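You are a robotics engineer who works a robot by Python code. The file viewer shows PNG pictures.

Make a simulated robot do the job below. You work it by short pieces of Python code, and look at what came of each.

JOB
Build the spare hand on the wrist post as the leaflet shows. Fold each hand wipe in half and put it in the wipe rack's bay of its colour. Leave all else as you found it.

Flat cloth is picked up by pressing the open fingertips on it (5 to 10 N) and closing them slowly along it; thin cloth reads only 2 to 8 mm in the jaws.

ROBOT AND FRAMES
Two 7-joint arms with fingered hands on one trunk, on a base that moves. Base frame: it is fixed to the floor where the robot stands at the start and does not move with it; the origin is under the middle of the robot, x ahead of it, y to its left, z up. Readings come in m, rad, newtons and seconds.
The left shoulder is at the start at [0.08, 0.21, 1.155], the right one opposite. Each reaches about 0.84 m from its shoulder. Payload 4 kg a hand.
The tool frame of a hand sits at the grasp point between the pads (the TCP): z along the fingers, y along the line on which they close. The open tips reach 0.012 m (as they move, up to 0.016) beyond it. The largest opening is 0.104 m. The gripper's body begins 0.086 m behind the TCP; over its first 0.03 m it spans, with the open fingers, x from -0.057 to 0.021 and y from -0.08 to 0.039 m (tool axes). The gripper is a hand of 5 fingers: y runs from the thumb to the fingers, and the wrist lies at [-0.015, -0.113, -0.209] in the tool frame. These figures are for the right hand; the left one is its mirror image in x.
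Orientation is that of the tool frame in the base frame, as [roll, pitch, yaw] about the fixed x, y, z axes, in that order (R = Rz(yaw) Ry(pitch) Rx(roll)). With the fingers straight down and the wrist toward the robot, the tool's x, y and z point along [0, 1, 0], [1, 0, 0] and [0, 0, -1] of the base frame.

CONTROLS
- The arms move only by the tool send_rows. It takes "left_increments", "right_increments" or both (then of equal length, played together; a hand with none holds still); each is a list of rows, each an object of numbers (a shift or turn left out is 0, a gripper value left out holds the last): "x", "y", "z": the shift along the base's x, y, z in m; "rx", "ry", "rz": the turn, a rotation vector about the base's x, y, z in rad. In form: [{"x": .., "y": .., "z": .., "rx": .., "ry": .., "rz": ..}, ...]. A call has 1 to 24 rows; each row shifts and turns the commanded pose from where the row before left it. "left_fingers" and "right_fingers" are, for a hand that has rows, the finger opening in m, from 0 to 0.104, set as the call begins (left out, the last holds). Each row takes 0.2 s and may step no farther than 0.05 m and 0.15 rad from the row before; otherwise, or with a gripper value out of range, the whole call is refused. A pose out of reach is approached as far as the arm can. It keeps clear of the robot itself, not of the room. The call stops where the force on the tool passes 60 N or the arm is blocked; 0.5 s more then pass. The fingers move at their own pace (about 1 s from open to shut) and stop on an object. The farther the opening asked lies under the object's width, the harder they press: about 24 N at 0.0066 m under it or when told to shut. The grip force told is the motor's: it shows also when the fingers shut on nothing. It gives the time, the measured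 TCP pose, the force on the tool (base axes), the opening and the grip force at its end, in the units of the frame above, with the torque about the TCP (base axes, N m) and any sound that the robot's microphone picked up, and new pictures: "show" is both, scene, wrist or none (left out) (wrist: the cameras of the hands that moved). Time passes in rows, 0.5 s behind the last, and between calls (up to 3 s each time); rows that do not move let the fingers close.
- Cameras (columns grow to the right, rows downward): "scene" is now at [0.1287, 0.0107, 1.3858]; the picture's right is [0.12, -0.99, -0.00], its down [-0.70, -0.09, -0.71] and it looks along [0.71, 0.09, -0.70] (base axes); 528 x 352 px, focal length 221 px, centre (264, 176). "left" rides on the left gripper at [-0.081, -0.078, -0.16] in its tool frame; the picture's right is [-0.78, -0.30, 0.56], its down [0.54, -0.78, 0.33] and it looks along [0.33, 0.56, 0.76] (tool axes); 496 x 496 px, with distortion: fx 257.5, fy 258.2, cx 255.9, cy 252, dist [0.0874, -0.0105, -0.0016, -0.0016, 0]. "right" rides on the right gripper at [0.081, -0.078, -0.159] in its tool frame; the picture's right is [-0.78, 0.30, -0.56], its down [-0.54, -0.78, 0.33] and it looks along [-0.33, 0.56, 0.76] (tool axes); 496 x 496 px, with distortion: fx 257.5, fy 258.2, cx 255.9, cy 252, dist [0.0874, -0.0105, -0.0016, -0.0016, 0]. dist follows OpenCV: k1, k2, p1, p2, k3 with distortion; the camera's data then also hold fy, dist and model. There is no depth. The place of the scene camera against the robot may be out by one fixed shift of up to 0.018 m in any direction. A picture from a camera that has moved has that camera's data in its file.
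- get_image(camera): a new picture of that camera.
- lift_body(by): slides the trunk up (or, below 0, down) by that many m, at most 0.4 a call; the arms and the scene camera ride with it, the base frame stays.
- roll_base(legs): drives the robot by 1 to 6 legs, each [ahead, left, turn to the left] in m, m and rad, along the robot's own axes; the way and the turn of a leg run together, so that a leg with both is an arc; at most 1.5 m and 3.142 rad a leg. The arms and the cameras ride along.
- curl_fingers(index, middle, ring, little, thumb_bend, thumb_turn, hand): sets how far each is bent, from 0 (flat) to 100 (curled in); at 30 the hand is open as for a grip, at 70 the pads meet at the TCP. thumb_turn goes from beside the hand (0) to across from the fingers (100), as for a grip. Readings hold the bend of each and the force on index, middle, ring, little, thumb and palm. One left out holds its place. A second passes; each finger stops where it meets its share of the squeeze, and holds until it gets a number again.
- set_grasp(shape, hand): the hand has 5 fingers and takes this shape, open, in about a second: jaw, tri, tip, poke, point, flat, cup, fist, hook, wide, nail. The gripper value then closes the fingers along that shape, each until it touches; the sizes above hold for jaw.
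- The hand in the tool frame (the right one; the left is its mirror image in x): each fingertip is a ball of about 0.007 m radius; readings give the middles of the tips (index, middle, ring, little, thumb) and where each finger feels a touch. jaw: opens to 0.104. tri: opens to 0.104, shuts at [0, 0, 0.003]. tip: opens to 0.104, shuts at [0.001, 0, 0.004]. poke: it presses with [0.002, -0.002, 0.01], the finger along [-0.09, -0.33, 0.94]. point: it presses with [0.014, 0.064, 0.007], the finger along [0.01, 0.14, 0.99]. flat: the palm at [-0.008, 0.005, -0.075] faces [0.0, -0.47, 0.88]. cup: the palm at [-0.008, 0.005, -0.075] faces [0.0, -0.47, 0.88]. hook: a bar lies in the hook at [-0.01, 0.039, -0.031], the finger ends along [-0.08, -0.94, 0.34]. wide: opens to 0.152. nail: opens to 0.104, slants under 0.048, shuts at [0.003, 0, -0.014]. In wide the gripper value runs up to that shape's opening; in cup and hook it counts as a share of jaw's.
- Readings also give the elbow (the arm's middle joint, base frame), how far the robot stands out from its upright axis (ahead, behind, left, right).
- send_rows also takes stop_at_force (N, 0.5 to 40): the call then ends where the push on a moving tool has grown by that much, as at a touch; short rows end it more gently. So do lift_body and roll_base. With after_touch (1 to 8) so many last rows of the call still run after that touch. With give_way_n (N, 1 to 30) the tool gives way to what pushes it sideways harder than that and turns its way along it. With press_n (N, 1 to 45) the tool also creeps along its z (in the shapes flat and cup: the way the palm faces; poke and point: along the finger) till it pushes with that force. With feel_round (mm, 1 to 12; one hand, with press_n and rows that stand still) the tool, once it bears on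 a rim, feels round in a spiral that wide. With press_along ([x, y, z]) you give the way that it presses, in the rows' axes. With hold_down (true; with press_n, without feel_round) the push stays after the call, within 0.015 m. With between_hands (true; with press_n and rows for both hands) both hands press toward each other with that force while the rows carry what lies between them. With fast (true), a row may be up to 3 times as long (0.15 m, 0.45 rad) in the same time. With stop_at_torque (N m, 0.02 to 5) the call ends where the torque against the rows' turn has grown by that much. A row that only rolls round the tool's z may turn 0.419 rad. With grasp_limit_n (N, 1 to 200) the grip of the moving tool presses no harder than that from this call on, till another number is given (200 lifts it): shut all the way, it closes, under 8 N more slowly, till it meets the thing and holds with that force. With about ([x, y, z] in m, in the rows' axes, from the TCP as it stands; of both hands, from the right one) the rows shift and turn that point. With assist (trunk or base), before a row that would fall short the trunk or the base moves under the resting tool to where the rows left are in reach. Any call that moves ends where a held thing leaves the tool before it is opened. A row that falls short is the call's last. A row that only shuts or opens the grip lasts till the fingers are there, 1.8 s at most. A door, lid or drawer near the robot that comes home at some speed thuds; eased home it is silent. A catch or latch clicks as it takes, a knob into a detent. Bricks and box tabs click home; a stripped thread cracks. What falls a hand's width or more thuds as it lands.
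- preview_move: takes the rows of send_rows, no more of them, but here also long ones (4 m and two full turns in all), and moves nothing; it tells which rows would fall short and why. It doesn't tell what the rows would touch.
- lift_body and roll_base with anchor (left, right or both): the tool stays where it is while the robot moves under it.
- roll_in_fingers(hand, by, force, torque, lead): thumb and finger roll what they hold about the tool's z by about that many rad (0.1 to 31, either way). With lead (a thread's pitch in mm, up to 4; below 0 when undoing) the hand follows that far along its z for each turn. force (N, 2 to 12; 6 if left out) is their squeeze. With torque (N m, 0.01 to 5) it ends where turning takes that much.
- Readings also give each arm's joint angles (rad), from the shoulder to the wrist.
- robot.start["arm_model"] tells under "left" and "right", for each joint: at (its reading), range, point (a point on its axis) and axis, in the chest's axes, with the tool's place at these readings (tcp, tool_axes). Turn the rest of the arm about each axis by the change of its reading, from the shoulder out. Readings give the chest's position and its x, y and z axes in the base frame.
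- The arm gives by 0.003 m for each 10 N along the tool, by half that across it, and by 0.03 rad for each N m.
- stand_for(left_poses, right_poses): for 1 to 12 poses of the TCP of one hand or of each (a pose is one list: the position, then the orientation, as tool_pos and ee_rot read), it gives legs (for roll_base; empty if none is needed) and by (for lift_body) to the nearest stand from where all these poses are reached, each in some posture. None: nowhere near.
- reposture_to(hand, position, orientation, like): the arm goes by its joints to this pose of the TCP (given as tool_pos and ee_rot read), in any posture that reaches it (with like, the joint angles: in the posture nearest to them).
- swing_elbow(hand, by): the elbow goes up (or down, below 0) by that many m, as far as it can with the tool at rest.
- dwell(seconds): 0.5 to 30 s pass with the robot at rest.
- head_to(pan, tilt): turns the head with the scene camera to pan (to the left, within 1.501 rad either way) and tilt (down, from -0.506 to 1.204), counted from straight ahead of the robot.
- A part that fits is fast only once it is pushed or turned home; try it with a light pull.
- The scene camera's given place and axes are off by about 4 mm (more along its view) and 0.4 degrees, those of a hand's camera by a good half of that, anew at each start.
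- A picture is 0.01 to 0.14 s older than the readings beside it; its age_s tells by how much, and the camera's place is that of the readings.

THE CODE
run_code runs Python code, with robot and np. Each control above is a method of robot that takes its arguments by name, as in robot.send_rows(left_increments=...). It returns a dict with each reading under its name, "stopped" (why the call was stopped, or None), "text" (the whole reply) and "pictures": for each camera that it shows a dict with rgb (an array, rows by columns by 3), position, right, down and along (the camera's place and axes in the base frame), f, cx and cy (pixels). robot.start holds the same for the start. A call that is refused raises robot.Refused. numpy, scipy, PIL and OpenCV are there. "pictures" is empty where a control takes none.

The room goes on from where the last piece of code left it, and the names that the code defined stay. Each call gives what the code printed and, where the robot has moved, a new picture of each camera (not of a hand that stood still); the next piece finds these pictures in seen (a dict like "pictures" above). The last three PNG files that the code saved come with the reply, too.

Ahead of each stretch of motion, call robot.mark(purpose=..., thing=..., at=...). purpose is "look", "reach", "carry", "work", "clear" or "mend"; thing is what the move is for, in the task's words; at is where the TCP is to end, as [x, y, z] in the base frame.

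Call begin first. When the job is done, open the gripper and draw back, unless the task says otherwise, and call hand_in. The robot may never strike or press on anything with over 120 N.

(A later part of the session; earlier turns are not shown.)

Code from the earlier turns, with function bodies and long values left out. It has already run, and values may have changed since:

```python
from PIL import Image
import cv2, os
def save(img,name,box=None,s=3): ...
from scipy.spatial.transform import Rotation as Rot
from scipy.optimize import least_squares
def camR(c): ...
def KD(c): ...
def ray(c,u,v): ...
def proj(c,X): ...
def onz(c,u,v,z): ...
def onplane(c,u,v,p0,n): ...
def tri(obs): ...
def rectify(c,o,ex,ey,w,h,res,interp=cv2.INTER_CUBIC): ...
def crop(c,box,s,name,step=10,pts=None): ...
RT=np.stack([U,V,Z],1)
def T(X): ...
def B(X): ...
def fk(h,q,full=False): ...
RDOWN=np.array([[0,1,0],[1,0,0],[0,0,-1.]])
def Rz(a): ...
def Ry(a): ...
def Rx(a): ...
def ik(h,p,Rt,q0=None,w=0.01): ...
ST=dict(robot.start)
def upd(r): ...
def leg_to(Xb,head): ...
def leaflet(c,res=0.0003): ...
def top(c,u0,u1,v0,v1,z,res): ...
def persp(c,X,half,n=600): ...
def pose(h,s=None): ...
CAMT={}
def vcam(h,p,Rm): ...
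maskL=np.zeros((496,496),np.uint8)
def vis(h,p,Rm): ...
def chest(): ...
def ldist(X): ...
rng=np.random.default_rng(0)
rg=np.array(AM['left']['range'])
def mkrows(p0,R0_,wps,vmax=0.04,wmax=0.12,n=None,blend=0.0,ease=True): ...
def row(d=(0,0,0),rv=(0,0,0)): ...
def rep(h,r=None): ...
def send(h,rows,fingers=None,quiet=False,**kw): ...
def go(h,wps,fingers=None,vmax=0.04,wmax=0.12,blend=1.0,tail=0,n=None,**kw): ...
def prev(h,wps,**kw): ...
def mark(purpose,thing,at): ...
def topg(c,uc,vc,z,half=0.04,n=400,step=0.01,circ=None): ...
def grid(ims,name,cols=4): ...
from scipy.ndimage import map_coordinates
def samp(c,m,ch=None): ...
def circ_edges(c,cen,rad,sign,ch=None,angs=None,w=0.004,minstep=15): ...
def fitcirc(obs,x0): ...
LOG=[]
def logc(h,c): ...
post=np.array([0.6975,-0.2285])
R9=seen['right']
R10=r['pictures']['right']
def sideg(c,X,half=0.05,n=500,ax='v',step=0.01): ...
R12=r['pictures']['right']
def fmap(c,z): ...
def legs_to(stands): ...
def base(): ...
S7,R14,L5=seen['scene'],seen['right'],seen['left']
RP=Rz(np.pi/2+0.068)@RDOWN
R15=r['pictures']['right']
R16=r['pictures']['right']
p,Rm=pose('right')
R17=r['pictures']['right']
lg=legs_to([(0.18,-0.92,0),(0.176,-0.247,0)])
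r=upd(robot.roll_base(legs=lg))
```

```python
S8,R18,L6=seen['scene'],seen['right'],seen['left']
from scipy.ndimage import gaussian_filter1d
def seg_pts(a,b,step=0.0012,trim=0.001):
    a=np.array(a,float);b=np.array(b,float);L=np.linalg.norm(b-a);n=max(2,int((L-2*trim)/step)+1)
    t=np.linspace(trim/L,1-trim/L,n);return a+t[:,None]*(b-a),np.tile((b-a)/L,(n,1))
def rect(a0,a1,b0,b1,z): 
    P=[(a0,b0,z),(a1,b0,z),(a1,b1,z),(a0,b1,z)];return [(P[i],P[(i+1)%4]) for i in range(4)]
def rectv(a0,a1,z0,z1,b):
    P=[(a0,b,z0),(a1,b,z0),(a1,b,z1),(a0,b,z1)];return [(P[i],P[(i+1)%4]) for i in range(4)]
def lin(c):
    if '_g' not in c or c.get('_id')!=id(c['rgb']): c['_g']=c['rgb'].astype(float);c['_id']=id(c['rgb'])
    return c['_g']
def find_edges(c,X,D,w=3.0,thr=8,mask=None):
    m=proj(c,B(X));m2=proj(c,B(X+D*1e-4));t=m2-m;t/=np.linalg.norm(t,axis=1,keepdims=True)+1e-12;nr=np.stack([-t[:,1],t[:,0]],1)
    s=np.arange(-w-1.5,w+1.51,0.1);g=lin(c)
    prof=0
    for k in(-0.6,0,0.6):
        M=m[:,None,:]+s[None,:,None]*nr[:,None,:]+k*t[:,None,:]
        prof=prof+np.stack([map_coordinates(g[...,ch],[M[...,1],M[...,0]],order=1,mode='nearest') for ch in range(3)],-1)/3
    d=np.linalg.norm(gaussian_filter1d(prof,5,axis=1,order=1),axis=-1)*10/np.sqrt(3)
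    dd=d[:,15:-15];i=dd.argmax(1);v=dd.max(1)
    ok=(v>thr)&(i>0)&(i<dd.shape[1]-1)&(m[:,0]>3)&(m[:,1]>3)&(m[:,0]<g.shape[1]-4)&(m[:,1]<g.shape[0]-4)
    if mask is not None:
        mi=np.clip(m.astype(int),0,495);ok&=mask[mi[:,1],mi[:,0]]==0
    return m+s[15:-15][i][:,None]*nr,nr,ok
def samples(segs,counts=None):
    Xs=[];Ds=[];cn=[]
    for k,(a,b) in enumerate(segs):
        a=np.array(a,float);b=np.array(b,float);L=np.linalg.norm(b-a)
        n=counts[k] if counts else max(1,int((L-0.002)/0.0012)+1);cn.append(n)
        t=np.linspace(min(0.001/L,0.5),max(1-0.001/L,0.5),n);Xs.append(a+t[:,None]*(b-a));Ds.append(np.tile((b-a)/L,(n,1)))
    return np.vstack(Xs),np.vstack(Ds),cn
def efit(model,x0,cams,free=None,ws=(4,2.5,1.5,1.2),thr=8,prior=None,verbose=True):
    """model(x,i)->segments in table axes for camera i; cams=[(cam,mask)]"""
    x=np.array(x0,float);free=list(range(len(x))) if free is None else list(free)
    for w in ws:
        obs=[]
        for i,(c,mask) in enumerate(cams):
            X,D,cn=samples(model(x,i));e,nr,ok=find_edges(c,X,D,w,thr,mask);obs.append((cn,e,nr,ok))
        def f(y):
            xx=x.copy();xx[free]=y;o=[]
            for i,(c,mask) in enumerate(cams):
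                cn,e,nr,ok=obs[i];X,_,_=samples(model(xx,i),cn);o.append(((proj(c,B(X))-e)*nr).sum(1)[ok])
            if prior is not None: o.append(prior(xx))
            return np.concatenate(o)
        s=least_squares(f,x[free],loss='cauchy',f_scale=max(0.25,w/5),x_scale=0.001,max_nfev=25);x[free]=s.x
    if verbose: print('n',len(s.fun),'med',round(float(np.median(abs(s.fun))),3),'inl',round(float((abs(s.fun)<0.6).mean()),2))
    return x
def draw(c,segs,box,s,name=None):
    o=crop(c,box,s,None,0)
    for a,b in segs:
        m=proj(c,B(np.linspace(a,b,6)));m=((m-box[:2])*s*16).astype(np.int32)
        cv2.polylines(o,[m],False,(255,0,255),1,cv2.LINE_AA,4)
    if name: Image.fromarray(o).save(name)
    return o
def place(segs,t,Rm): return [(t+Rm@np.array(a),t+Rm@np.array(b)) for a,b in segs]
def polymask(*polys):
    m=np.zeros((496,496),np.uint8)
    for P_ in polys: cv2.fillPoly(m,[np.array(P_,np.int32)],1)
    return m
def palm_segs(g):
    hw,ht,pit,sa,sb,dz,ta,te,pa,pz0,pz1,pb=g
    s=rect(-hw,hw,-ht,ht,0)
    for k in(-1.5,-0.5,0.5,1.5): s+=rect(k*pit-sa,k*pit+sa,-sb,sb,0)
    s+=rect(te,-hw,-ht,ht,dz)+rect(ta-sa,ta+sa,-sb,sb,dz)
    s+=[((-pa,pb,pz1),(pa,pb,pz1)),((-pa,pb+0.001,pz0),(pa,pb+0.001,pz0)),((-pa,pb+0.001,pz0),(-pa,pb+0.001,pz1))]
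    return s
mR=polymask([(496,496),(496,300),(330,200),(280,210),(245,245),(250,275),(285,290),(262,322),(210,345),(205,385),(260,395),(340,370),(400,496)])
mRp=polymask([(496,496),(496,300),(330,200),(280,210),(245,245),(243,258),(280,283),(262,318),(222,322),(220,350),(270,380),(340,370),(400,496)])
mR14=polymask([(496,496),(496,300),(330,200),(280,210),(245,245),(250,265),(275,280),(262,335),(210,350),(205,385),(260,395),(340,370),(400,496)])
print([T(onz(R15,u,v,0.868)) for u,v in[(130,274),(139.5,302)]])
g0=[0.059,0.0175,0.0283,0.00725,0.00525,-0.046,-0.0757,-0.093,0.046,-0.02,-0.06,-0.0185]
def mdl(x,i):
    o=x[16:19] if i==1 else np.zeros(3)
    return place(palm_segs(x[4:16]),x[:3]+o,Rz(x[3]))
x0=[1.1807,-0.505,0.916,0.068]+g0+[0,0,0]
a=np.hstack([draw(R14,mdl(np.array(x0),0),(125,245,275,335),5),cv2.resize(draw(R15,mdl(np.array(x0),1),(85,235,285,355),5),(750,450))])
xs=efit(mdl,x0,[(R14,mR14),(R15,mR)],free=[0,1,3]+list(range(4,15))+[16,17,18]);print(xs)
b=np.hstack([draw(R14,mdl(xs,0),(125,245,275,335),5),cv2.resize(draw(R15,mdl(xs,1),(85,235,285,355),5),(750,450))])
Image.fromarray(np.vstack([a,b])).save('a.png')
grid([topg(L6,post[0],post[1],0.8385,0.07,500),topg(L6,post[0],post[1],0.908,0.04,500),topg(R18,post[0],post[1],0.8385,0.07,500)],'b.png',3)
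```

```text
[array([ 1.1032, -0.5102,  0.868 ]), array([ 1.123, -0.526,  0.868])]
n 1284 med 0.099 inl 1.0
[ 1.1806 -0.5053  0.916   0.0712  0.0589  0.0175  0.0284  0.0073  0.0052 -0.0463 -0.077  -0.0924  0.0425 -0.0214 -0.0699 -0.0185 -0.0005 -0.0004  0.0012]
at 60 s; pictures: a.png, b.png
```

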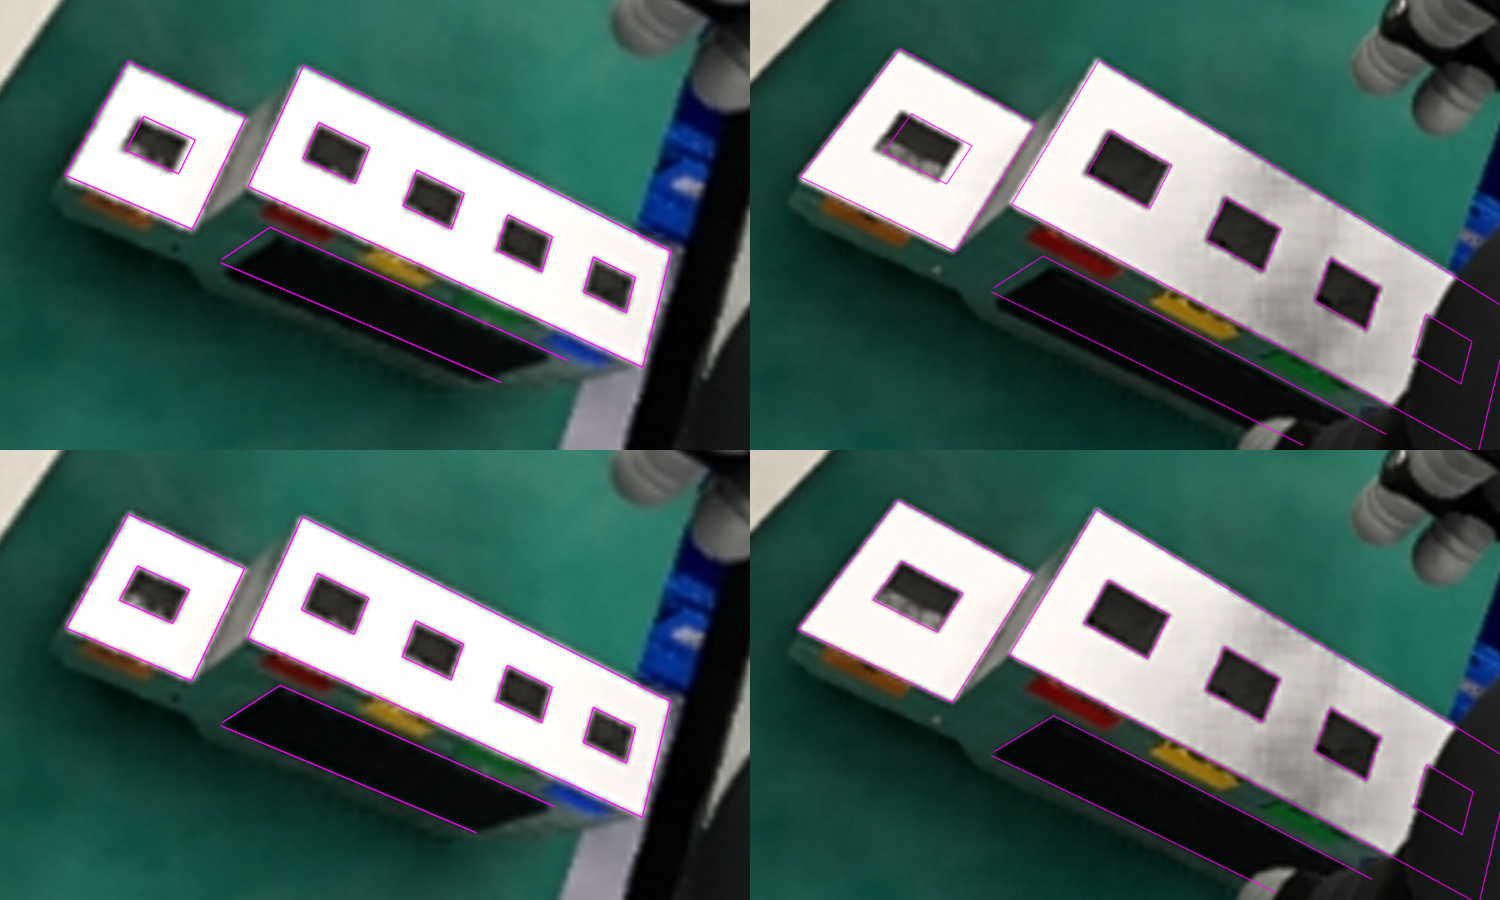

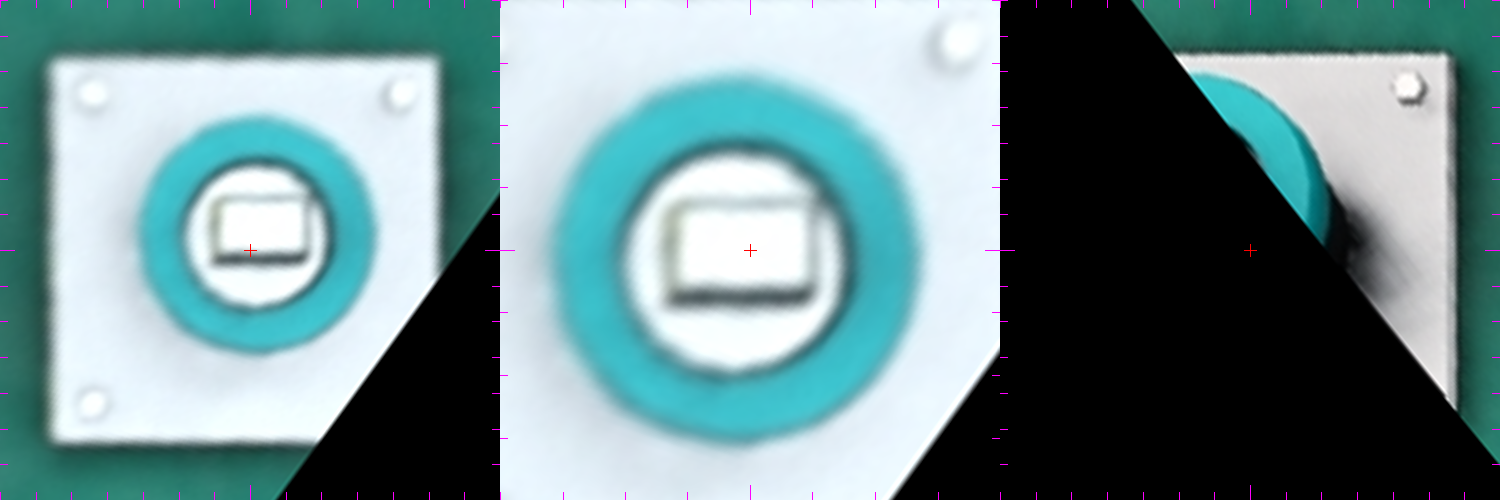

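```python
PG=xs[4:16].copy();PS=palm_segs(PG)
RPALM=Rz(-np.pi/2)     # palm axes when it sits on the post: a=-v, b=+u
def fit_palm(c,t0,R0_,mask,**kw):
    m=lambda x,i: place(PS,x[:3],Rot.from_rotvec(x[3:6]).as_matrix()@R0_)
    x=efit(m,list(t0)+[0,0,0],[(c,mask)],**kw);return x[:3],Rot.from_rotvec(x[3:6]).as_matrix()@R0_
def camT(c): return T(c['position']),(camR(c)@RT)   # position, rows = camera axes in table axes
def tool_from_cam(c,h='right'):
    o,A=camT(c);Rm=A.T@CAMT[h][1];return o-Rm@CAMN[h],Rm
CAMN={'right':np.mean([l[2].T@(l[3]-l[1]) for l in LOG if l[0]=='right'],0),'left':np.array([-0.0805,-0.078,-0.159])};print(CAMN)
inh={}
for nm,c in(('R16',R16),('R17',R17),('R18',R18)):
    p,Rm=tool_from_cam(c)
    t0=p+Rm@np.array([0,-0.003,-0.015]);R0_=Rm@RDOWN.T@RPALM
    t,Rp=fit_palm(c,t0,R0_,mRp,ws=(6,5,4,2.5,1.5,1.2))
    inh[nm]=(Rm.T@(t-p),Rm.T@Rp)
    print(nm,'in tool',inh[nm][0],'tilt (as if tool down)',Rot.from_matrix(RDOWN@inh[nm][1]@RPALM.T).as_rotvec())
draw(c,place(PS,t,Rp),(95,215,310,385),6,'a.png')
tgt=np.array([0.701,-0.215,0.99]);TP=np.array([[0.701,v,z] for v in(-0.28,-0.14) for z in(0.88,1.08)])
cp,C=chest();q0=np.array(ST['left_joint angles']);res=[]
def boxd(X,lo,hi): return np.linalg.norm(np.maximum(np.maximum(np.array(lo)-X,X-np.array(hi)),0),axis=1)
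HP2=np.array([[x,y,z] for x in(-0.024,0.058) for y in(-0.068,0.074) for z in(-0.12,-0.05,0.011)]+[[-0.1,-0.078,-0.15],[-0.08,-0.09,-0.18]])
def ev(q):
    p,Rm,J=fk('left',q,True);p=C@p+cp;Rm=C@Rm;J=J@C.T+cp
    o=p+Rm@CAMN['left'];d=tgt-o;dist=np.linalg.norm(d)
    if dist>0.36: return None
    Xh=p+HP2@Rm.T
    cl=min(boxd(Xh,[0.54,-0.4,0.85],[0.78,-0.12,1.1]).min(),boxd(Xh,[0.52,-0.4,1.08],[0.72,-0.04,1.45]).min(),(boxd(J[3:],[0.4,-0.4,1.08],[0.72,-0.04,1.45])-0.06).min())
    if cl<0.05 or Xh[:,2].min()<0.88 or J[3:,2].min()<0.95: return None
    m=proj(vcam('left',p,Rm),B(TP))
    if m.min()<15 or m.max()>480: return None
    mi=m.astype(int)
    if maskL[mi[:,1],mi[:,0]].any(): return None
    el=np.degrees(np.arcsin(-d[2]/dist));az=np.degrees(np.arctan2(-d[1],d[0]))
    return (dist*4+max(0,el-15)*0.02+max(0,az-45)*0.01+0.12*np.linalg.norm(q-q0),dist,el,az,q,p,Rm)
for i in range(30000):
    q=rng.uniform([-1.0,-0.2,-1.5,0.6,-1.5,-1.8,-1.5],[1.0,1.2,1.5,2.3,1.5,0.8,2.0])
    e=ev(q)
    if e: res.append(e)
res.sort(key=lambda a:a[0]);print(len(res));best=[]
for e in res[:5]:
    for i in range(1200):
        e2=ev(np.clip(e[4]+rng.normal(0,0.05,7),rg[:,0]+0.25,rg[:,1]-0.25))
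        if e2 and e2[0]<e[0]: e=e2
    best.append(e);print(np.round(e[:4],2),e[4],e[5],Rot.from_matrix(e[6]@RDOWN.T).as_rotvec(),e[5]+e[6]@CAMN['left'])
```

```text
{'right': array([ 0.0801, -0.0784, -0.1601]), 'left': array([-0.0805, -0.078 , -0.159 ])}
n 484 med 0.098 inl 0.99
R16 in tool [ 0.0021 -0.0021 -0.016 ] tilt (as if tool down) [-0.0027  0.0029  0.0049]
n 484 med 0.097 inl 0.99
R17 in tool [ 0.0032 -0.0024 -0.0156] tilt (as if tool down) [-0.0494 -0.0057  0.0068]
n 485 med 0.099 inl 1.0
R18 in tool [ 0.0032 -0.0024 -0.0155] tilt (as if tool down) [-0.0562 -0.0057  0.0074]
0
at 60 s; pictures: a.png
```

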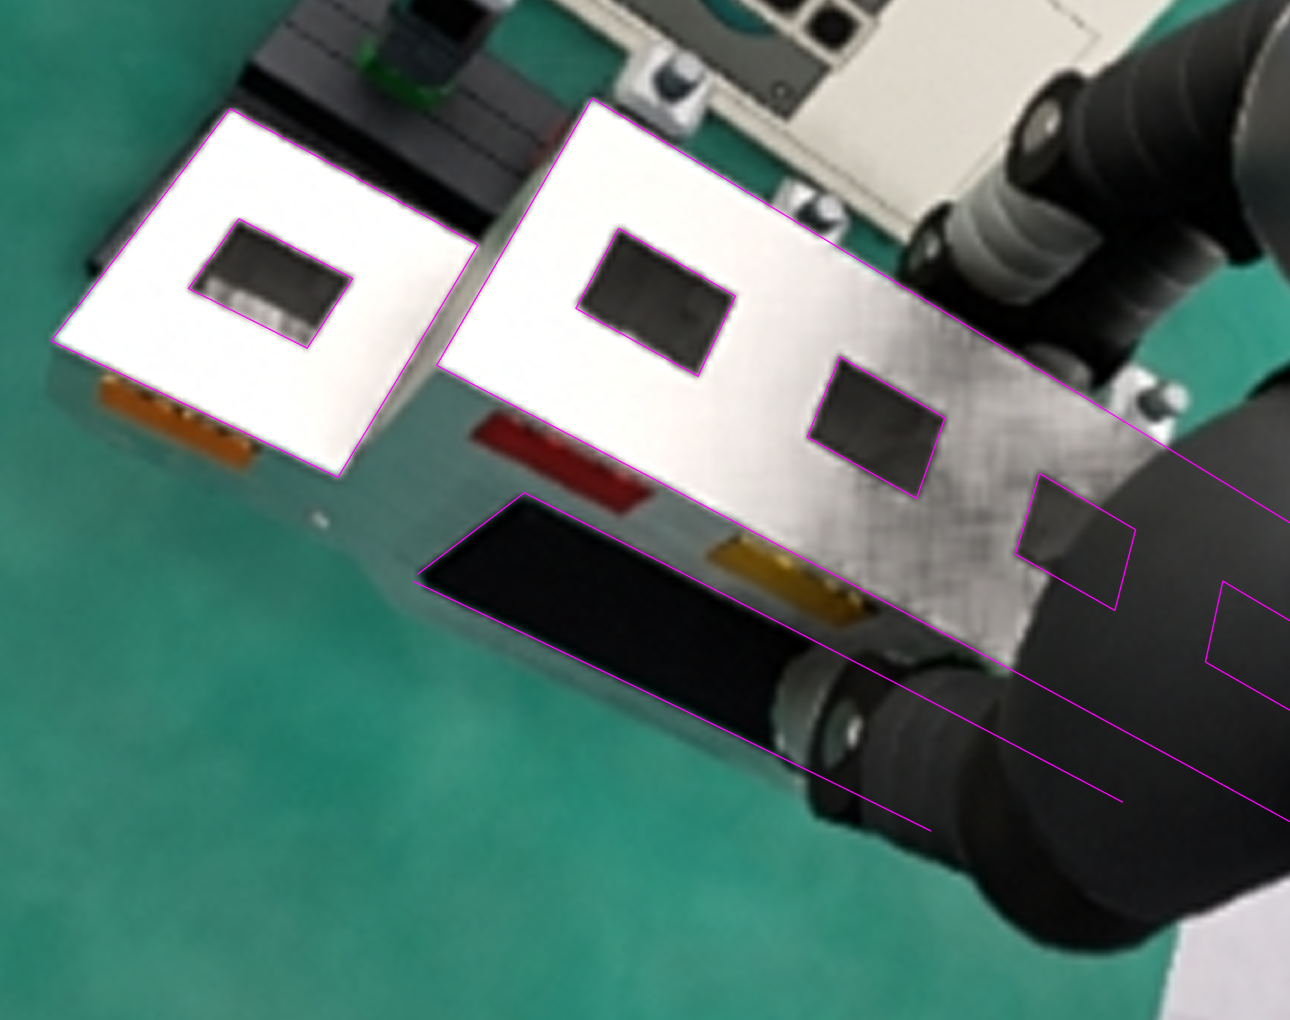

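```python
def tool_for(t_obj,R_obj,ih):
    Rm=R_obj@ih[1].T;return np.array(t_obj)-Rm@ih[0],Rm
postc=np.array([0.6997,-0.2272])   # post axis as the right camera sees it
for pos,yaw,pit in[([0.63,0.06,0.95],-1.1,-0.25),([0.63,0.03,0.93],-1.0,-0.3),([0.62,0.04,0.93],-0.8,-0.35)]:
    Rl=Rz(yaw)@Ry(pit)@RDOWN;pos=np.array(pos)
    q,e,er,mg=ik('left',C.T@(pos-cp),C.T@Rl,q0)
    _,_,J=fk('left',q,True);J=J@C.T+cp
    print(pos,yaw,pit,'cam',pos+Rl@CAMN['left'],'px',proj(vcam('left',pos,Rl),B(TP)).round().tolist(),q,round(mg,2),'elbow',J[3],'wrist',J[5])
LPARK=(np.array([0.62,0.04,0.93]),Rz(-0.8)@Ry(-0.35)@RDOWN)
prev('left',[LPARK])
ph,Rh=tool_for([*postc,1.008],RPALM,inh['R18']);print(ph,Rot.from_matrix(Rh@RDOWN.T).as_rotvec())
```

```text
[0.63 0.06 0.95] -1.1 -0.25 cam [0.5061 0.1259 1.0848] px [[295.0, 132.0], [207.0, -10.0], [280.0, 193.0], [163.0, 51.0]] [ 0.7976  0.5266 -0.32    1.1295  1.0582 -1.6592 -1.5614] 0.35 elbow [0.3117 0.0619 1.0863] wrist [0.5701 0.2109 1.1246]
[0.63 0.03 0.93] -1.0 -0.3 cam [0.4966 0.0887 1.0588] px [[308.0, 130.0], [216.0, -30.0], [283.0, 198.0], [153.0, 36.0]] [ 0.6198  0.3879 -0.0683  1.2051  0.9727 -1.5922 -1.5593] 0.41 elbow [0.3001 0.0174 1.0699] wrist [0.5507 0.1814 1.0964]
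[0.62 0.04 0.93] -0.8 -0.35 cam [0.4732 0.0756 1.0526] px [[350.0, 113.0], [267.0, -69.0], [309.0, 185.0], [191.0, 13.0]] [ 0.4776  0.2631  0.2056  1.3371  0.9414 -1.5273 -1.5133] 0.48 elbow [ 0.2788 -0.0159  1.0604] wrist [0.5066 0.1784 1.0876]
11 rows: every row is in reach
left fingertips at the last pose, as now bent (base frame): [[0.646, 0.104, 0.948], [0.657, 0.117, 0.948], [0.666, 0.131, 0.952], [0.668, 0.148, 0.969], [0.561, 0.174, 0.909]]
[ 0.702  -0.2295  0.9923] [ 0.0562  0.0057 -0.0074]
at 60 s; pictures: scene
```

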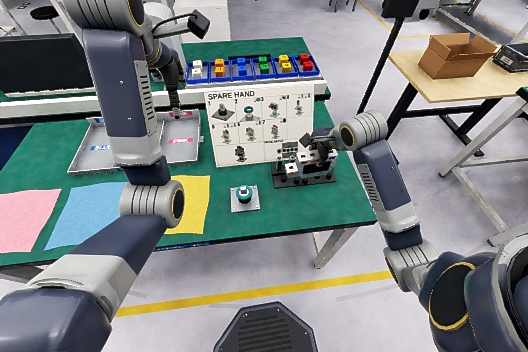

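```python
def go2(wl,wr,fl=None,fr=None,vmax=0.04,wmax=0.12,blend=1.0,tail=0,n=None,dry=False,**kw):
    pl,Rl=pose('left');pr,Rr=pose('right')
    if n is None: n=max(len(mkrows(pl,Rl,wl,vmax,wmax)),len(mkrows(pr,Rr,wr,vmax,wmax)))
    a=dict(left_increments=mkrows(pl,Rl,wl,vmax,wmax,n=n,blend=blend)+[row()]*tail,right_increments=mkrows(pr,Rr,wr,vmax,wmax,n=n,blend=blend)+[row()]*tail)
    if dry:
        r=robot.preview_move(**a);print(n,r['text'][:600]);return r
    if fl is not None: a['left_fingers']=float(fl)
    if fr is not None: a['right_fingers']=float(fr)
    r=upd(robot.send_rows(**a,**kw));rep('left');rep('right',r);return r
LPARK=(np.array([0.645,0.03,0.95]),Rz(-1.1)@Ry(-0.4)@RDOWN)
print(proj(vcam('left',*LPARK),B(TP)).round().tolist())
wl=[([0.68,0.02,1.15],Rz(-0.45)@Ry(-0.15)@RDOWN),LPARK];wr=[([0.70,-0.27,1.04],Rh),(ph,Rh)]
rr=go2(wl,wr,dry=True)
if 'every row is in reach' in rr['text']:
    r=go2(wl,wr,tail=1)
```

```text
[[315.0, 163.0], [235.0, 36.0], [297.0, 222.0], [186.0, 84.0]]
12 every row is in reach
left fingertips at the last pose, as now bent (base frame): [[0.658, 0.089, 0.97], [0.672, 0.098, 0.97], [0.685, 0.108, 0.974], [0.691, 0.125, 0.99], [0.599, 0.179, 0.926]]
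right fingertips at the last pose, as now bent (base frame): [[0.747, -0.1, 0.991], [0.75, -0.117, 0.99], [0.73, -0.14, 1.058], [0.73, -0.152, 1.062], [0.706, -0.115, 0.992]]
left p [0.6447 0.0321 0.9512] rot [-0.2226 -0.36   -1.0819] F [ 0.3  0.1 -0.4] M [ 0.02 -0.01 -0.01] w 0.1038 g 0.1 ff [0.0, 0.0, 0.1, 0.0, 0.0, 0.1] q [0.436, 0.496, 0.255, 1.08, 0.918, -1.751, -1.686]
right p [ 0.7016 -0.2264  0.9953] rot [ 0.058   0.0045 -0.0037] F [ 0.6  0.4 -3. ] M [ 0.    0.02 -0.01] w 0.0247 g 24.0 ff [11.2, 11.0, 0.0, 0.1, 22.3, 0.0] q [0.08, 0.681, -0.925, 1.405, 0.079, -1.37, 0.906]
  >> right_touch: [[0.0082, 0.0143, 0.0032], [-0.0087, 0.0138, 0.0041], -, -, [-0.0001, -0.0201, 0.0024]]
  >> left joints allow a turn about the tool's z of: [1.745, -4.887]
  >> right joints allow a turn about the tool's z of: [1.745, -2.269]
at 63 s; pictures: scene, right, left
```

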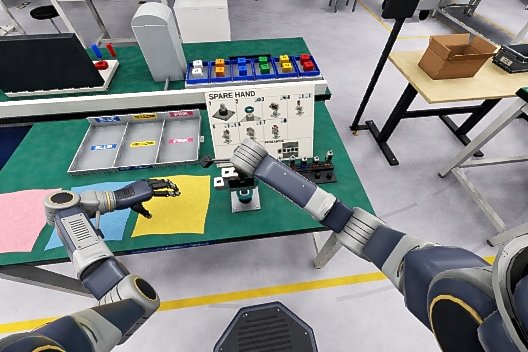

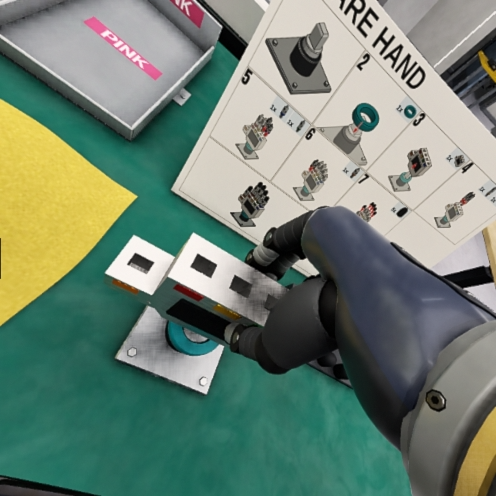

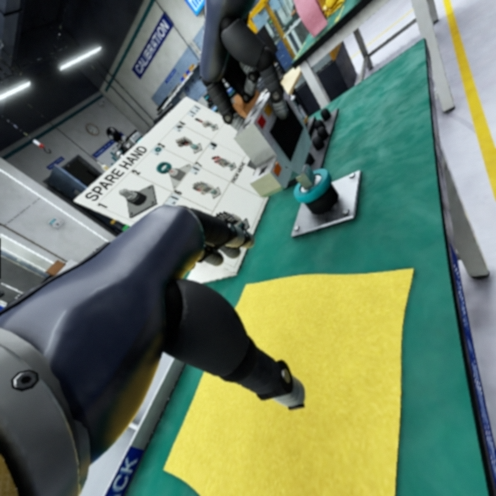

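```python
R19,L7,S9=seen['right'],seen['left'],seen['scene'];logc('right',R19)
def circle(r,z,a0=0,a1=2*np.pi,n=36,c=(0,0)):
    A=np.linspace(a0,a1,n+1);P_=[(c[0]+r*np.cos(a),c[1]+r*np.sin(a),z) for a in A];return [(P_[i],P_[i+1]) for i in range(n)]
def post_segs(g,ring=True,tenon=True):
    hp,zp,th,rr,zr,ta,tb,ztn=g
    s=[((hp,-hp,zp),(hp,hp,zp)),((-hp,-hp,zp),(hp,-hp,zp)),((-hp,-hp,zp),(-hp,hp,zp)),((-hp,hp,zp-th),(hp,hp,zp-th))]
    if ring: s+=circle(rr,zr,0.9,3.9,18)+circle(rr,zr-0.0125,1.4,3.4,12)
    if tenon: s+=rect(-tb,tb,-ta,ta,ztn)
    return s
mring=polymask([(200,275),(240,255),(275,205),(496,200),(496,496),(400,496),(340,380),(270,390),(212,375),(170,320)])
gp=[0.054,0.835,0.004,0.030,0.882,0.0105,0.0065,0.908]
def mdl(x,i):
    o=np.array([x[0],x[1],0])+(x[11:14] if i==1 else 0)+(x[14:17] if i==2 else 0)
    return place(post_segs(x[3:11],False,False),o,Rz(x[2]))
xp=efit(mdl,[0.6997,-0.2275,0]+gp+[0]*6,[(R9,mring),(R10,mring),(R12,mring)],free=[0,1,2,3,5,11,12,13,14,15,16],ws=(3,2,1.2));print(xp)
p,Rm=tool_from_cam(R19)
t,Rp=fit_palm(R19,p+Rm@inh['R18'][0],Rm@inh['R18'][1],mRp);print('palm',t,Rot.from_matrix(Rp@RPALM.T).as_rotvec(),'bottom',t+Rp@[0,0,-0.086])
mp=polymask([(100,275),(130,230),(330,200),(496,200),(496,496),(400,496),(340,380),(270,380),(222,352),(160,320),(148,303)])
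gp=xp[3:11].copy()
m2=lambda x,i: place(post_segs(gp,True,False),x[:3],Rz(x[3]))
x2=efit(m2,[0.6997,-0.2275,0,0],[(R19,mp)],ws=(4,2.5,1.5,1.2));print('post',x2)
draw(R19,m2(x2,0)+place(PS,t,Rp),(95,225,290,405),6,'a.png')
draw(L7,m2(x2,0)+place(PS,t,Rp),(220,70,380,250),6,'b.png');
```

```text
cam in tool [ 0.0807 -0.0787 -0.1606] [ 0.001  -0.0022 -0.0018]
n 635 med 0.082 inl 1.0
[ 0.7    -0.2283 -0.0009  0.0532  0.835   0.0197  0.03    0.882   0.0105  0.0065  0.908   0.0003  0.001  -0.0014  0.0006  0.0003 -0.0005]
n 483 med 0.098 inl 0.99
palm [ 0.6991 -0.2234  1.0114] [-0.0144  0.0011  0.0058] bottom [ 0.699  -0.2246  0.9254]
n 216 med 0.098 inl 0.92
post [ 0.7003 -0.2272  0.0028  0.0014]
at 63 s; pictures: a.png, b.png
```

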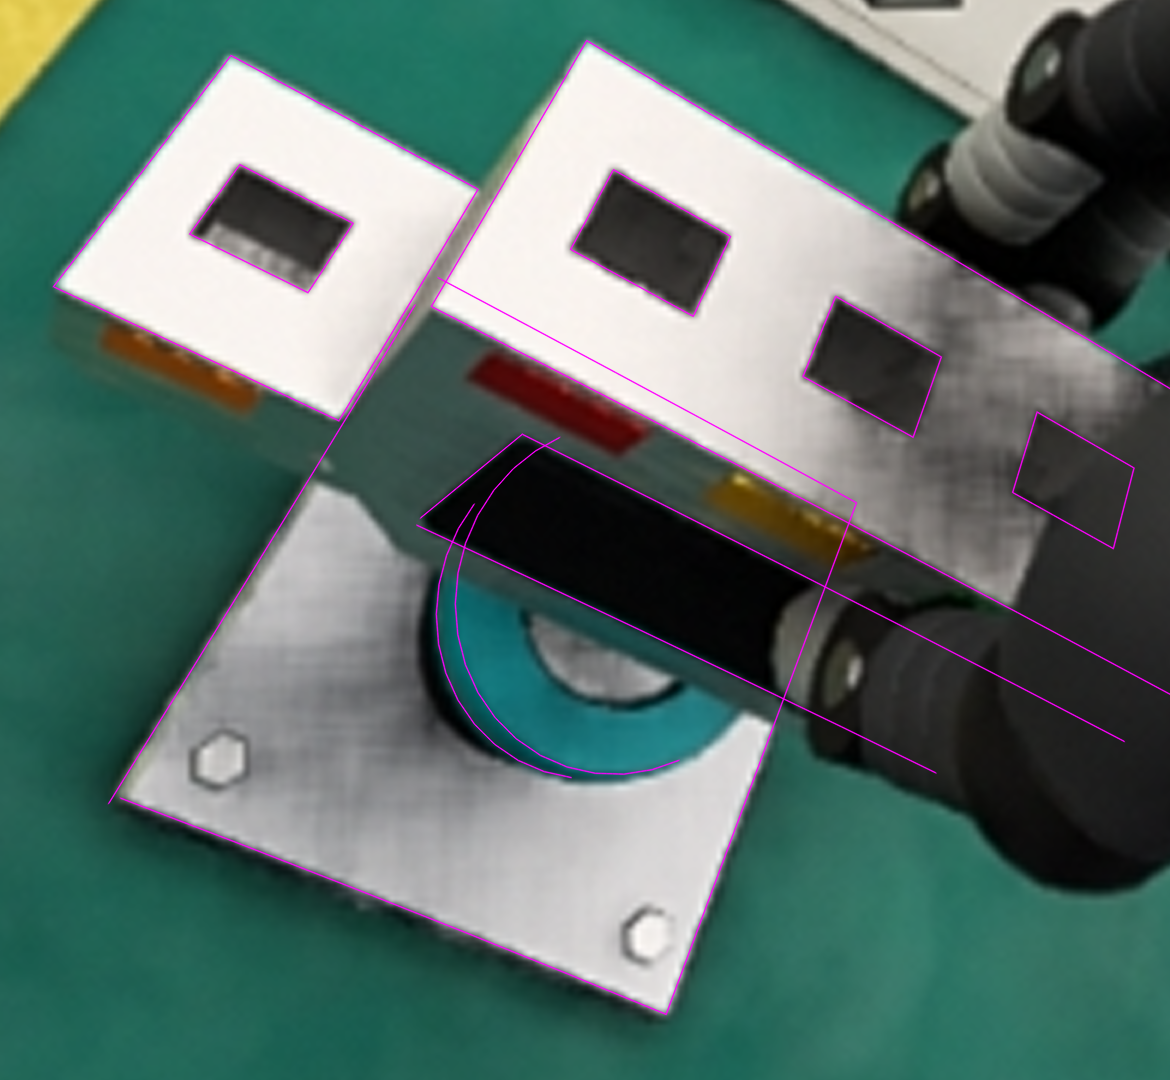

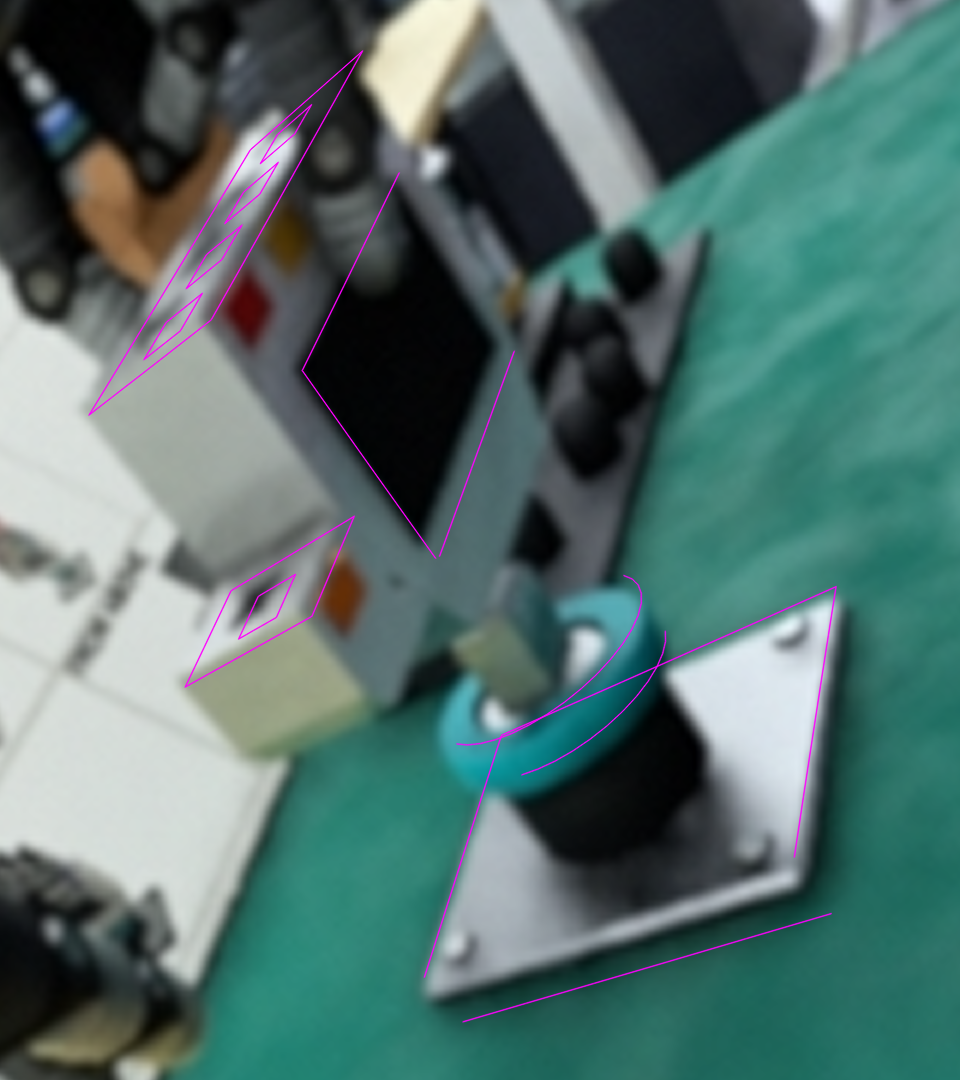

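```python
def corr_rows(h,t,Rp,t_des,R_des,c,n=3,via=None):
    """rows that bring an object seen at (t,Rp) in picture c to (t_des,R_des)"""
    p,Rm=tool_from_cam(c,h);ih=(Rm.T@(t-p),Rm.T@Rp)
    pd,Rd=tool_for(t_des,R_des,ih)
    w=[(pd,Rd)] if via is None else [(pd+[0,0,via],Rd),(pd,Rd)]
    return mkrows(p,Rm,w,n=n,ease=False)
rows=corr_rows('right',t,Rp,[0.7003,-0.2272,0.9995],RPALM@Rz(0.0),R19,n=3)+[row()]
r=send('right',rows,show='wrist');c=r['pictures']['right']
p,Rm=tool_from_cam(c);t,Rp=fit_palm(c,p+Rm@inh['R18'][0],Rm@inh['R18'][1],mRp);print('palm',t,Rot.from_matrix(Rp@RPALM.T).as_rotvec(),'bottom',t+Rp@[0,0,-0.086])
x2=efit(m2,[0.7003,-0.2272,0.0028,0],[(c,mp)],ws=(4,2.5,1.5,1.2),free=[0,1,3]);print('post',x2)
off=(t+Rp@[0,0,-0.086])[:2]-x2[:2];print('off',off)
if np.linalg.norm(off)<0.002:
    mark('work','palm',[0.702,-0.23,0.953])
    r=send('right',[row()]*8,press_n=18,feel_round=3,press_along=[0,0,-1],show='wrist')
```

```text
right p [ 0.7036 -0.2317  0.9838] rot [ 0.0691  0.0071 -0.0135] F [ 0.2 -0.2 -3.1] M [-0.06  0.02 -0.01] w 0.0237 g 24.1 ff [11.1, 11.4, 0.1, 0.1, 22.6, 0.0] q [0.096, 0.658, -0.923, 1.389, 0.07, -1.326, 0.906]
  >> right_touch: [[0.0099, 0.0142, 0.0041], [-0.0086, 0.0143, 0.0041], -, -, [-0.0002, -0.0195, 0.003]]
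  >> right joints allow a turn about the tool's z of: [1.745, -2.269]
n 482 med 0.099 inl 0.99
palm [ 0.7031 -0.2301  0.9988] [0.0116 0.0117 0.0162] bottom [ 0.7021 -0.2291  0.9128]
n 207 med 0.096 inl 0.93
post [ 0.7008 -0.2283  0.0028 -0.0012]
off [ 0.0013 -0.0008]
right p [ 0.7018 -0.2323  0.9554] rot [ 0.0729 -0.0072 -0.016 ] F [3.  0.8 3.5] M [ 0.03 -0.07 -0.01] w 0.0243 g 24.2 ff [13.1, 12.4, 0.1, 0.1, 22.2, 0.0] q [0.086, 0.59, -0.902, 1.346, 0.003, -1.237, 0.908]
  >> right_touch: [[0.0087, 0.014, 0.0041], [-0.0096, 0.014, 0.0038], -, -, [0.0003, -0.0195, 0.0035]]
  >> right joints allow a turn about the tool's z of: [1.745, -2.269]
  >> the right tool went since the first touch: [-0.0011, -0.0008, -0.0004]
at 83 s; pictures: scene, right
```

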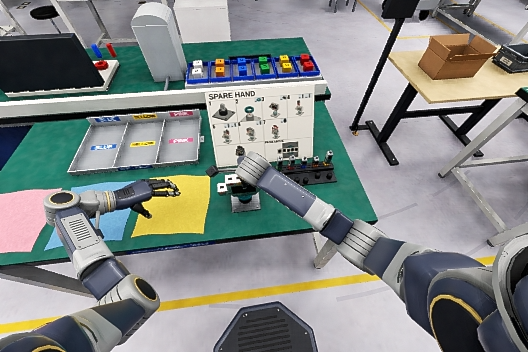

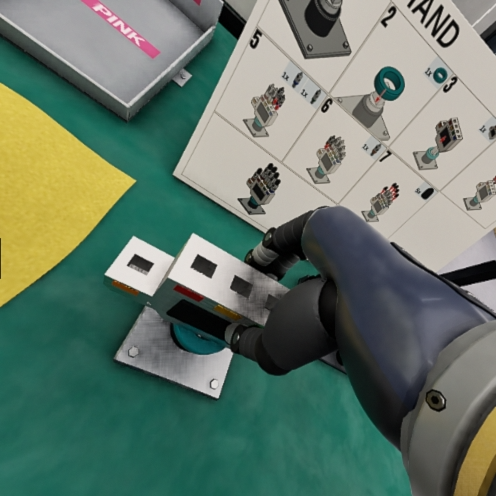

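```python
def getim(name):
    r=robot.get_image(camera=name);return r['pictures'][name]
L8=getim('left');R20=seen['right']
def lview(c,X,half=0.08,n=700): return persp(c,B(X),half,n)
Image.fromarray(np.hstack([lview(L7,[0.70,-0.225,0.92]),lview(L8,[0.70,-0.225,0.92])])).save('a.png')
p,Rm=tool_from_cam(R20);t,Rp=fit_palm(R20,p+Rm@inh['R18'][0],Rm@inh['R18'][1],mRp);print('palm',t,Rot.from_matrix(Rp@RPALM.T).as_rotvec(),'bottom',t+Rp@[0,0,-0.086])
x2=efit(m2,[0.7003,-0.2272,0.0028,0],[(R20,mp)],ws=(4,2.5,1.5,1.2));print('post',x2)
```

```text
n 481 med 0.098 inl 1.0
palm [ 0.7009 -0.2288  0.9717] [ 0.0013 -0.0084  0.0007] bottom [ 0.7016 -0.2287  0.8857]
n 177 med 0.086 inl 0.95
post [ 0.701  -0.226   0.004  -0.0001]
at 83 s; pictures: a.png
```

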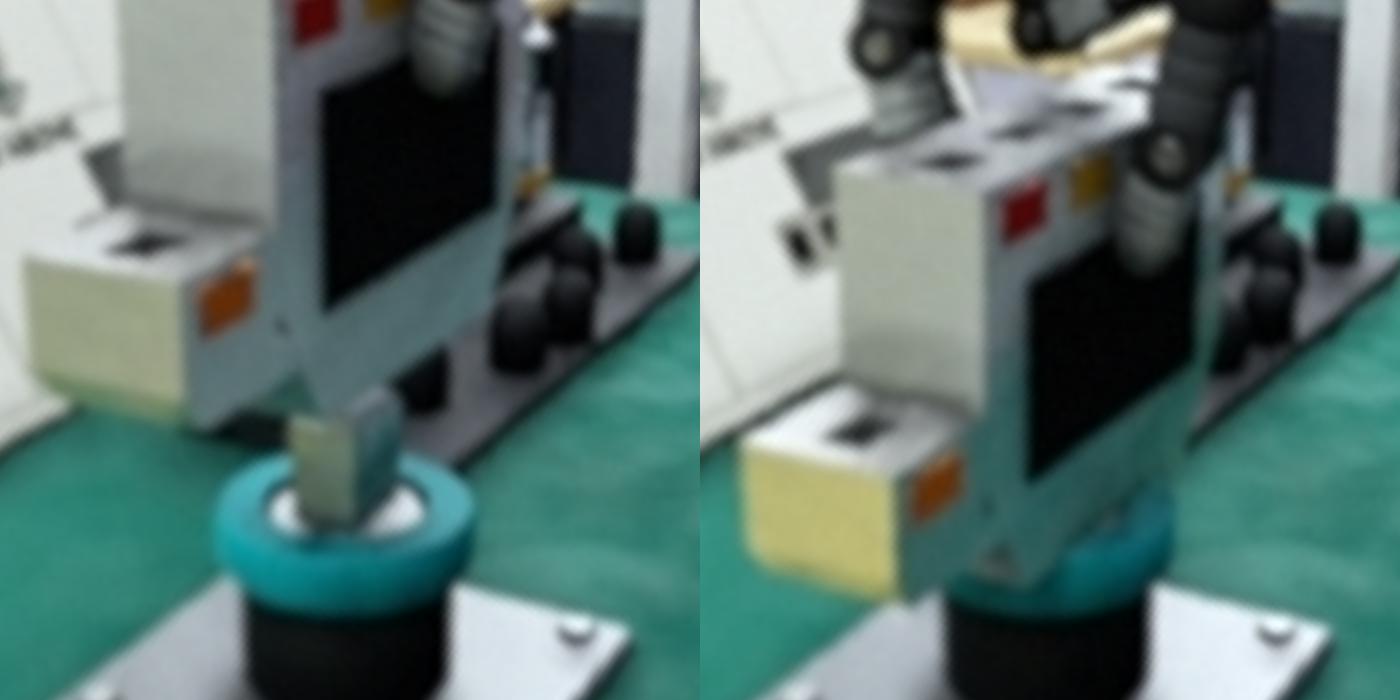

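```python
r=send('right',[row()]*5,press_n=25,press_along=[0,0,-1],show='wrist')
c=r['pictures']['right'];p,Rm=tool_from_cam(c);t,Rp=fit_palm(c,p+Rm@inh['R18'][0],Rm@inh['R18'][1],mRp);print('palm',t,Rot.from_matrix(Rp@RPALM.T).as_rotvec())
L9=getim('left')
Image.fromarray(np.hstack([lview(L8,[0.70,-0.225,0.92]),lview(L9,[0.70,-0.225,0.92])])).save('a.png')
```

```text
right p [ 0.7051 -0.2318  0.9531] rot [ 0.0789 -0.017  -0.0124] F [-1.  -2.4 22.9] M [0.02 0.11 0.02] w 0.0254 g 23.7 ff [13.3, 12.8, 0.0, 0.1, 27.8, 0.0] q [0.082, 0.59, -0.899, 1.328, 0.002, -1.215, 0.908]
  >> right_touch: [[0.0088, 0.0131, 0.004], [-0.0092, 0.0151, 0.0027], -, -, [0.0007, -0.02, 0.0025]]
  >> right joints allow a turn about the tool's z of: [1.571, -2.094]
n 470 med 0.098 inl 1.0
palm [ 0.7011 -0.2304  0.9704] [-0.0018  0.0023  0.001 ]
at 84 s; pictures: scene, a.png
```

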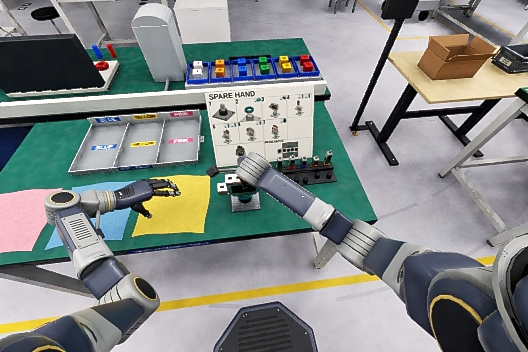

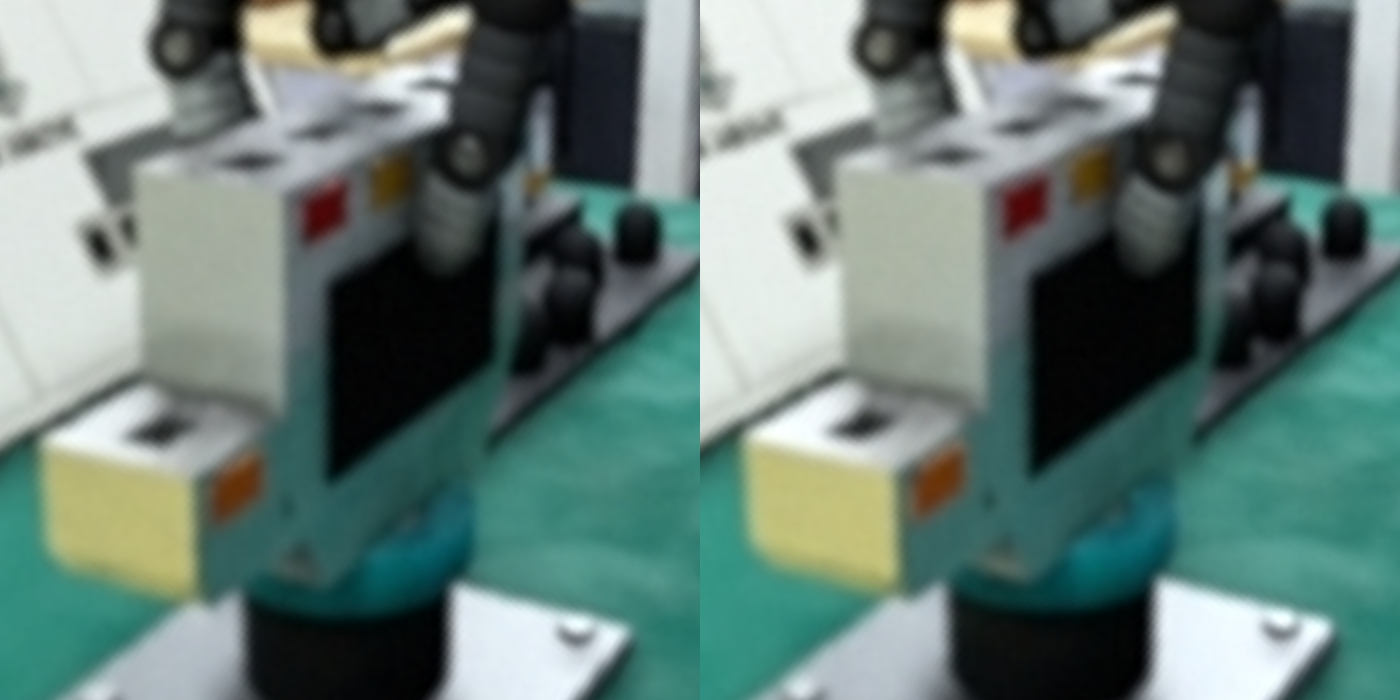

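```python
r=send('right',[row((0,0,0.002))]*4+[row()]*2,show='wrist')
c=r['pictures']['right'];p,Rm=tool_from_cam(c);t,Rp=fit_palm(c,p+Rm@inh['R18'][0],Rm@inh['R18'][1],mRp);print('palm',t,Rot.from_matrix(Rp@RPALM.T).as_rotvec())
```

```text
right p [ 0.7032 -0.2321  0.9533] rot [ 0.0739 -0.01   -0.0121] F [ 1.3 -1.4  8.6] M [ 0.01 -0.02  0.01] w 0.0249 g 23.9 ff [13.6, 12.5, 0.0, 0.1, 25.0, 0.0] q [0.08, 0.59, -0.895, 1.335, 0.002, -1.229, 0.902]
  >> right_touch: [[0.0088, 0.0139, 0.0037], [-0.0087, 0.0139, 0.0028], -, -, [0.0, -0.0199, 0.0032]]
  >> right joints allow a turn about the tool's z of: [1.571, -2.269]
n 475 med 0.099 inl 1.0
palm [ 0.702  -0.2305  0.9698] [-0.0021 -0.0008  0.0014]
at 85 s; pictures: scene
```

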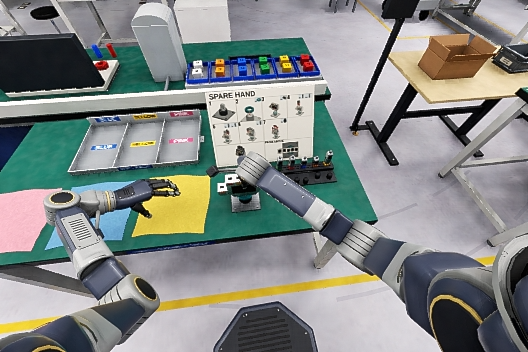

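```python
r=send('right',[row((0,0,0.003))]*3+[row()]*2,show='wrist')
c=r['pictures']['right'];p,Rm=tool_from_cam(c);t,Rp=fit_palm(c,p+Rm@inh['R18'][0],Rm@inh['R18'][1],mRp);print('palm',t,Rot.from_matrix(Rp@RPALM.T).as_rotvec())
L10=getim('left')
Image.fromarray(np.hstack([lview(L9,[0.70,-0.225,0.92]),lview(L10,[0.70,-0.225,0.92])])).save('a.png')
```

```text
right p [ 0.7029 -0.2315  0.955 ] rot [ 0.07   -0.004  -0.0129] F [ 4.5  1.7 -4.2] M [-0.   -0.15 -0.01] w 0.0246 g 24.3 ff [13.3, 12.4, 0.0, 0.1, 22.0, 0.1] q [0.082, 0.586, -0.894, 1.349, 0.0, -1.244, 0.901]
  >> right_touch: [[0.0096, 0.0139, 0.0041], [-0.0095, 0.0141, 0.0037], -, -, [0.0003, -0.0205, 0.003]]
  >> right joints allow a turn about the tool's z of: [1.745, -2.269]
n 479 med 0.098 inl 0.99
palm [ 0.7005 -0.2291  0.9714] [-0.0004 -0.0094  0.0008]
at 86 s; pictures: scene, a.png
```

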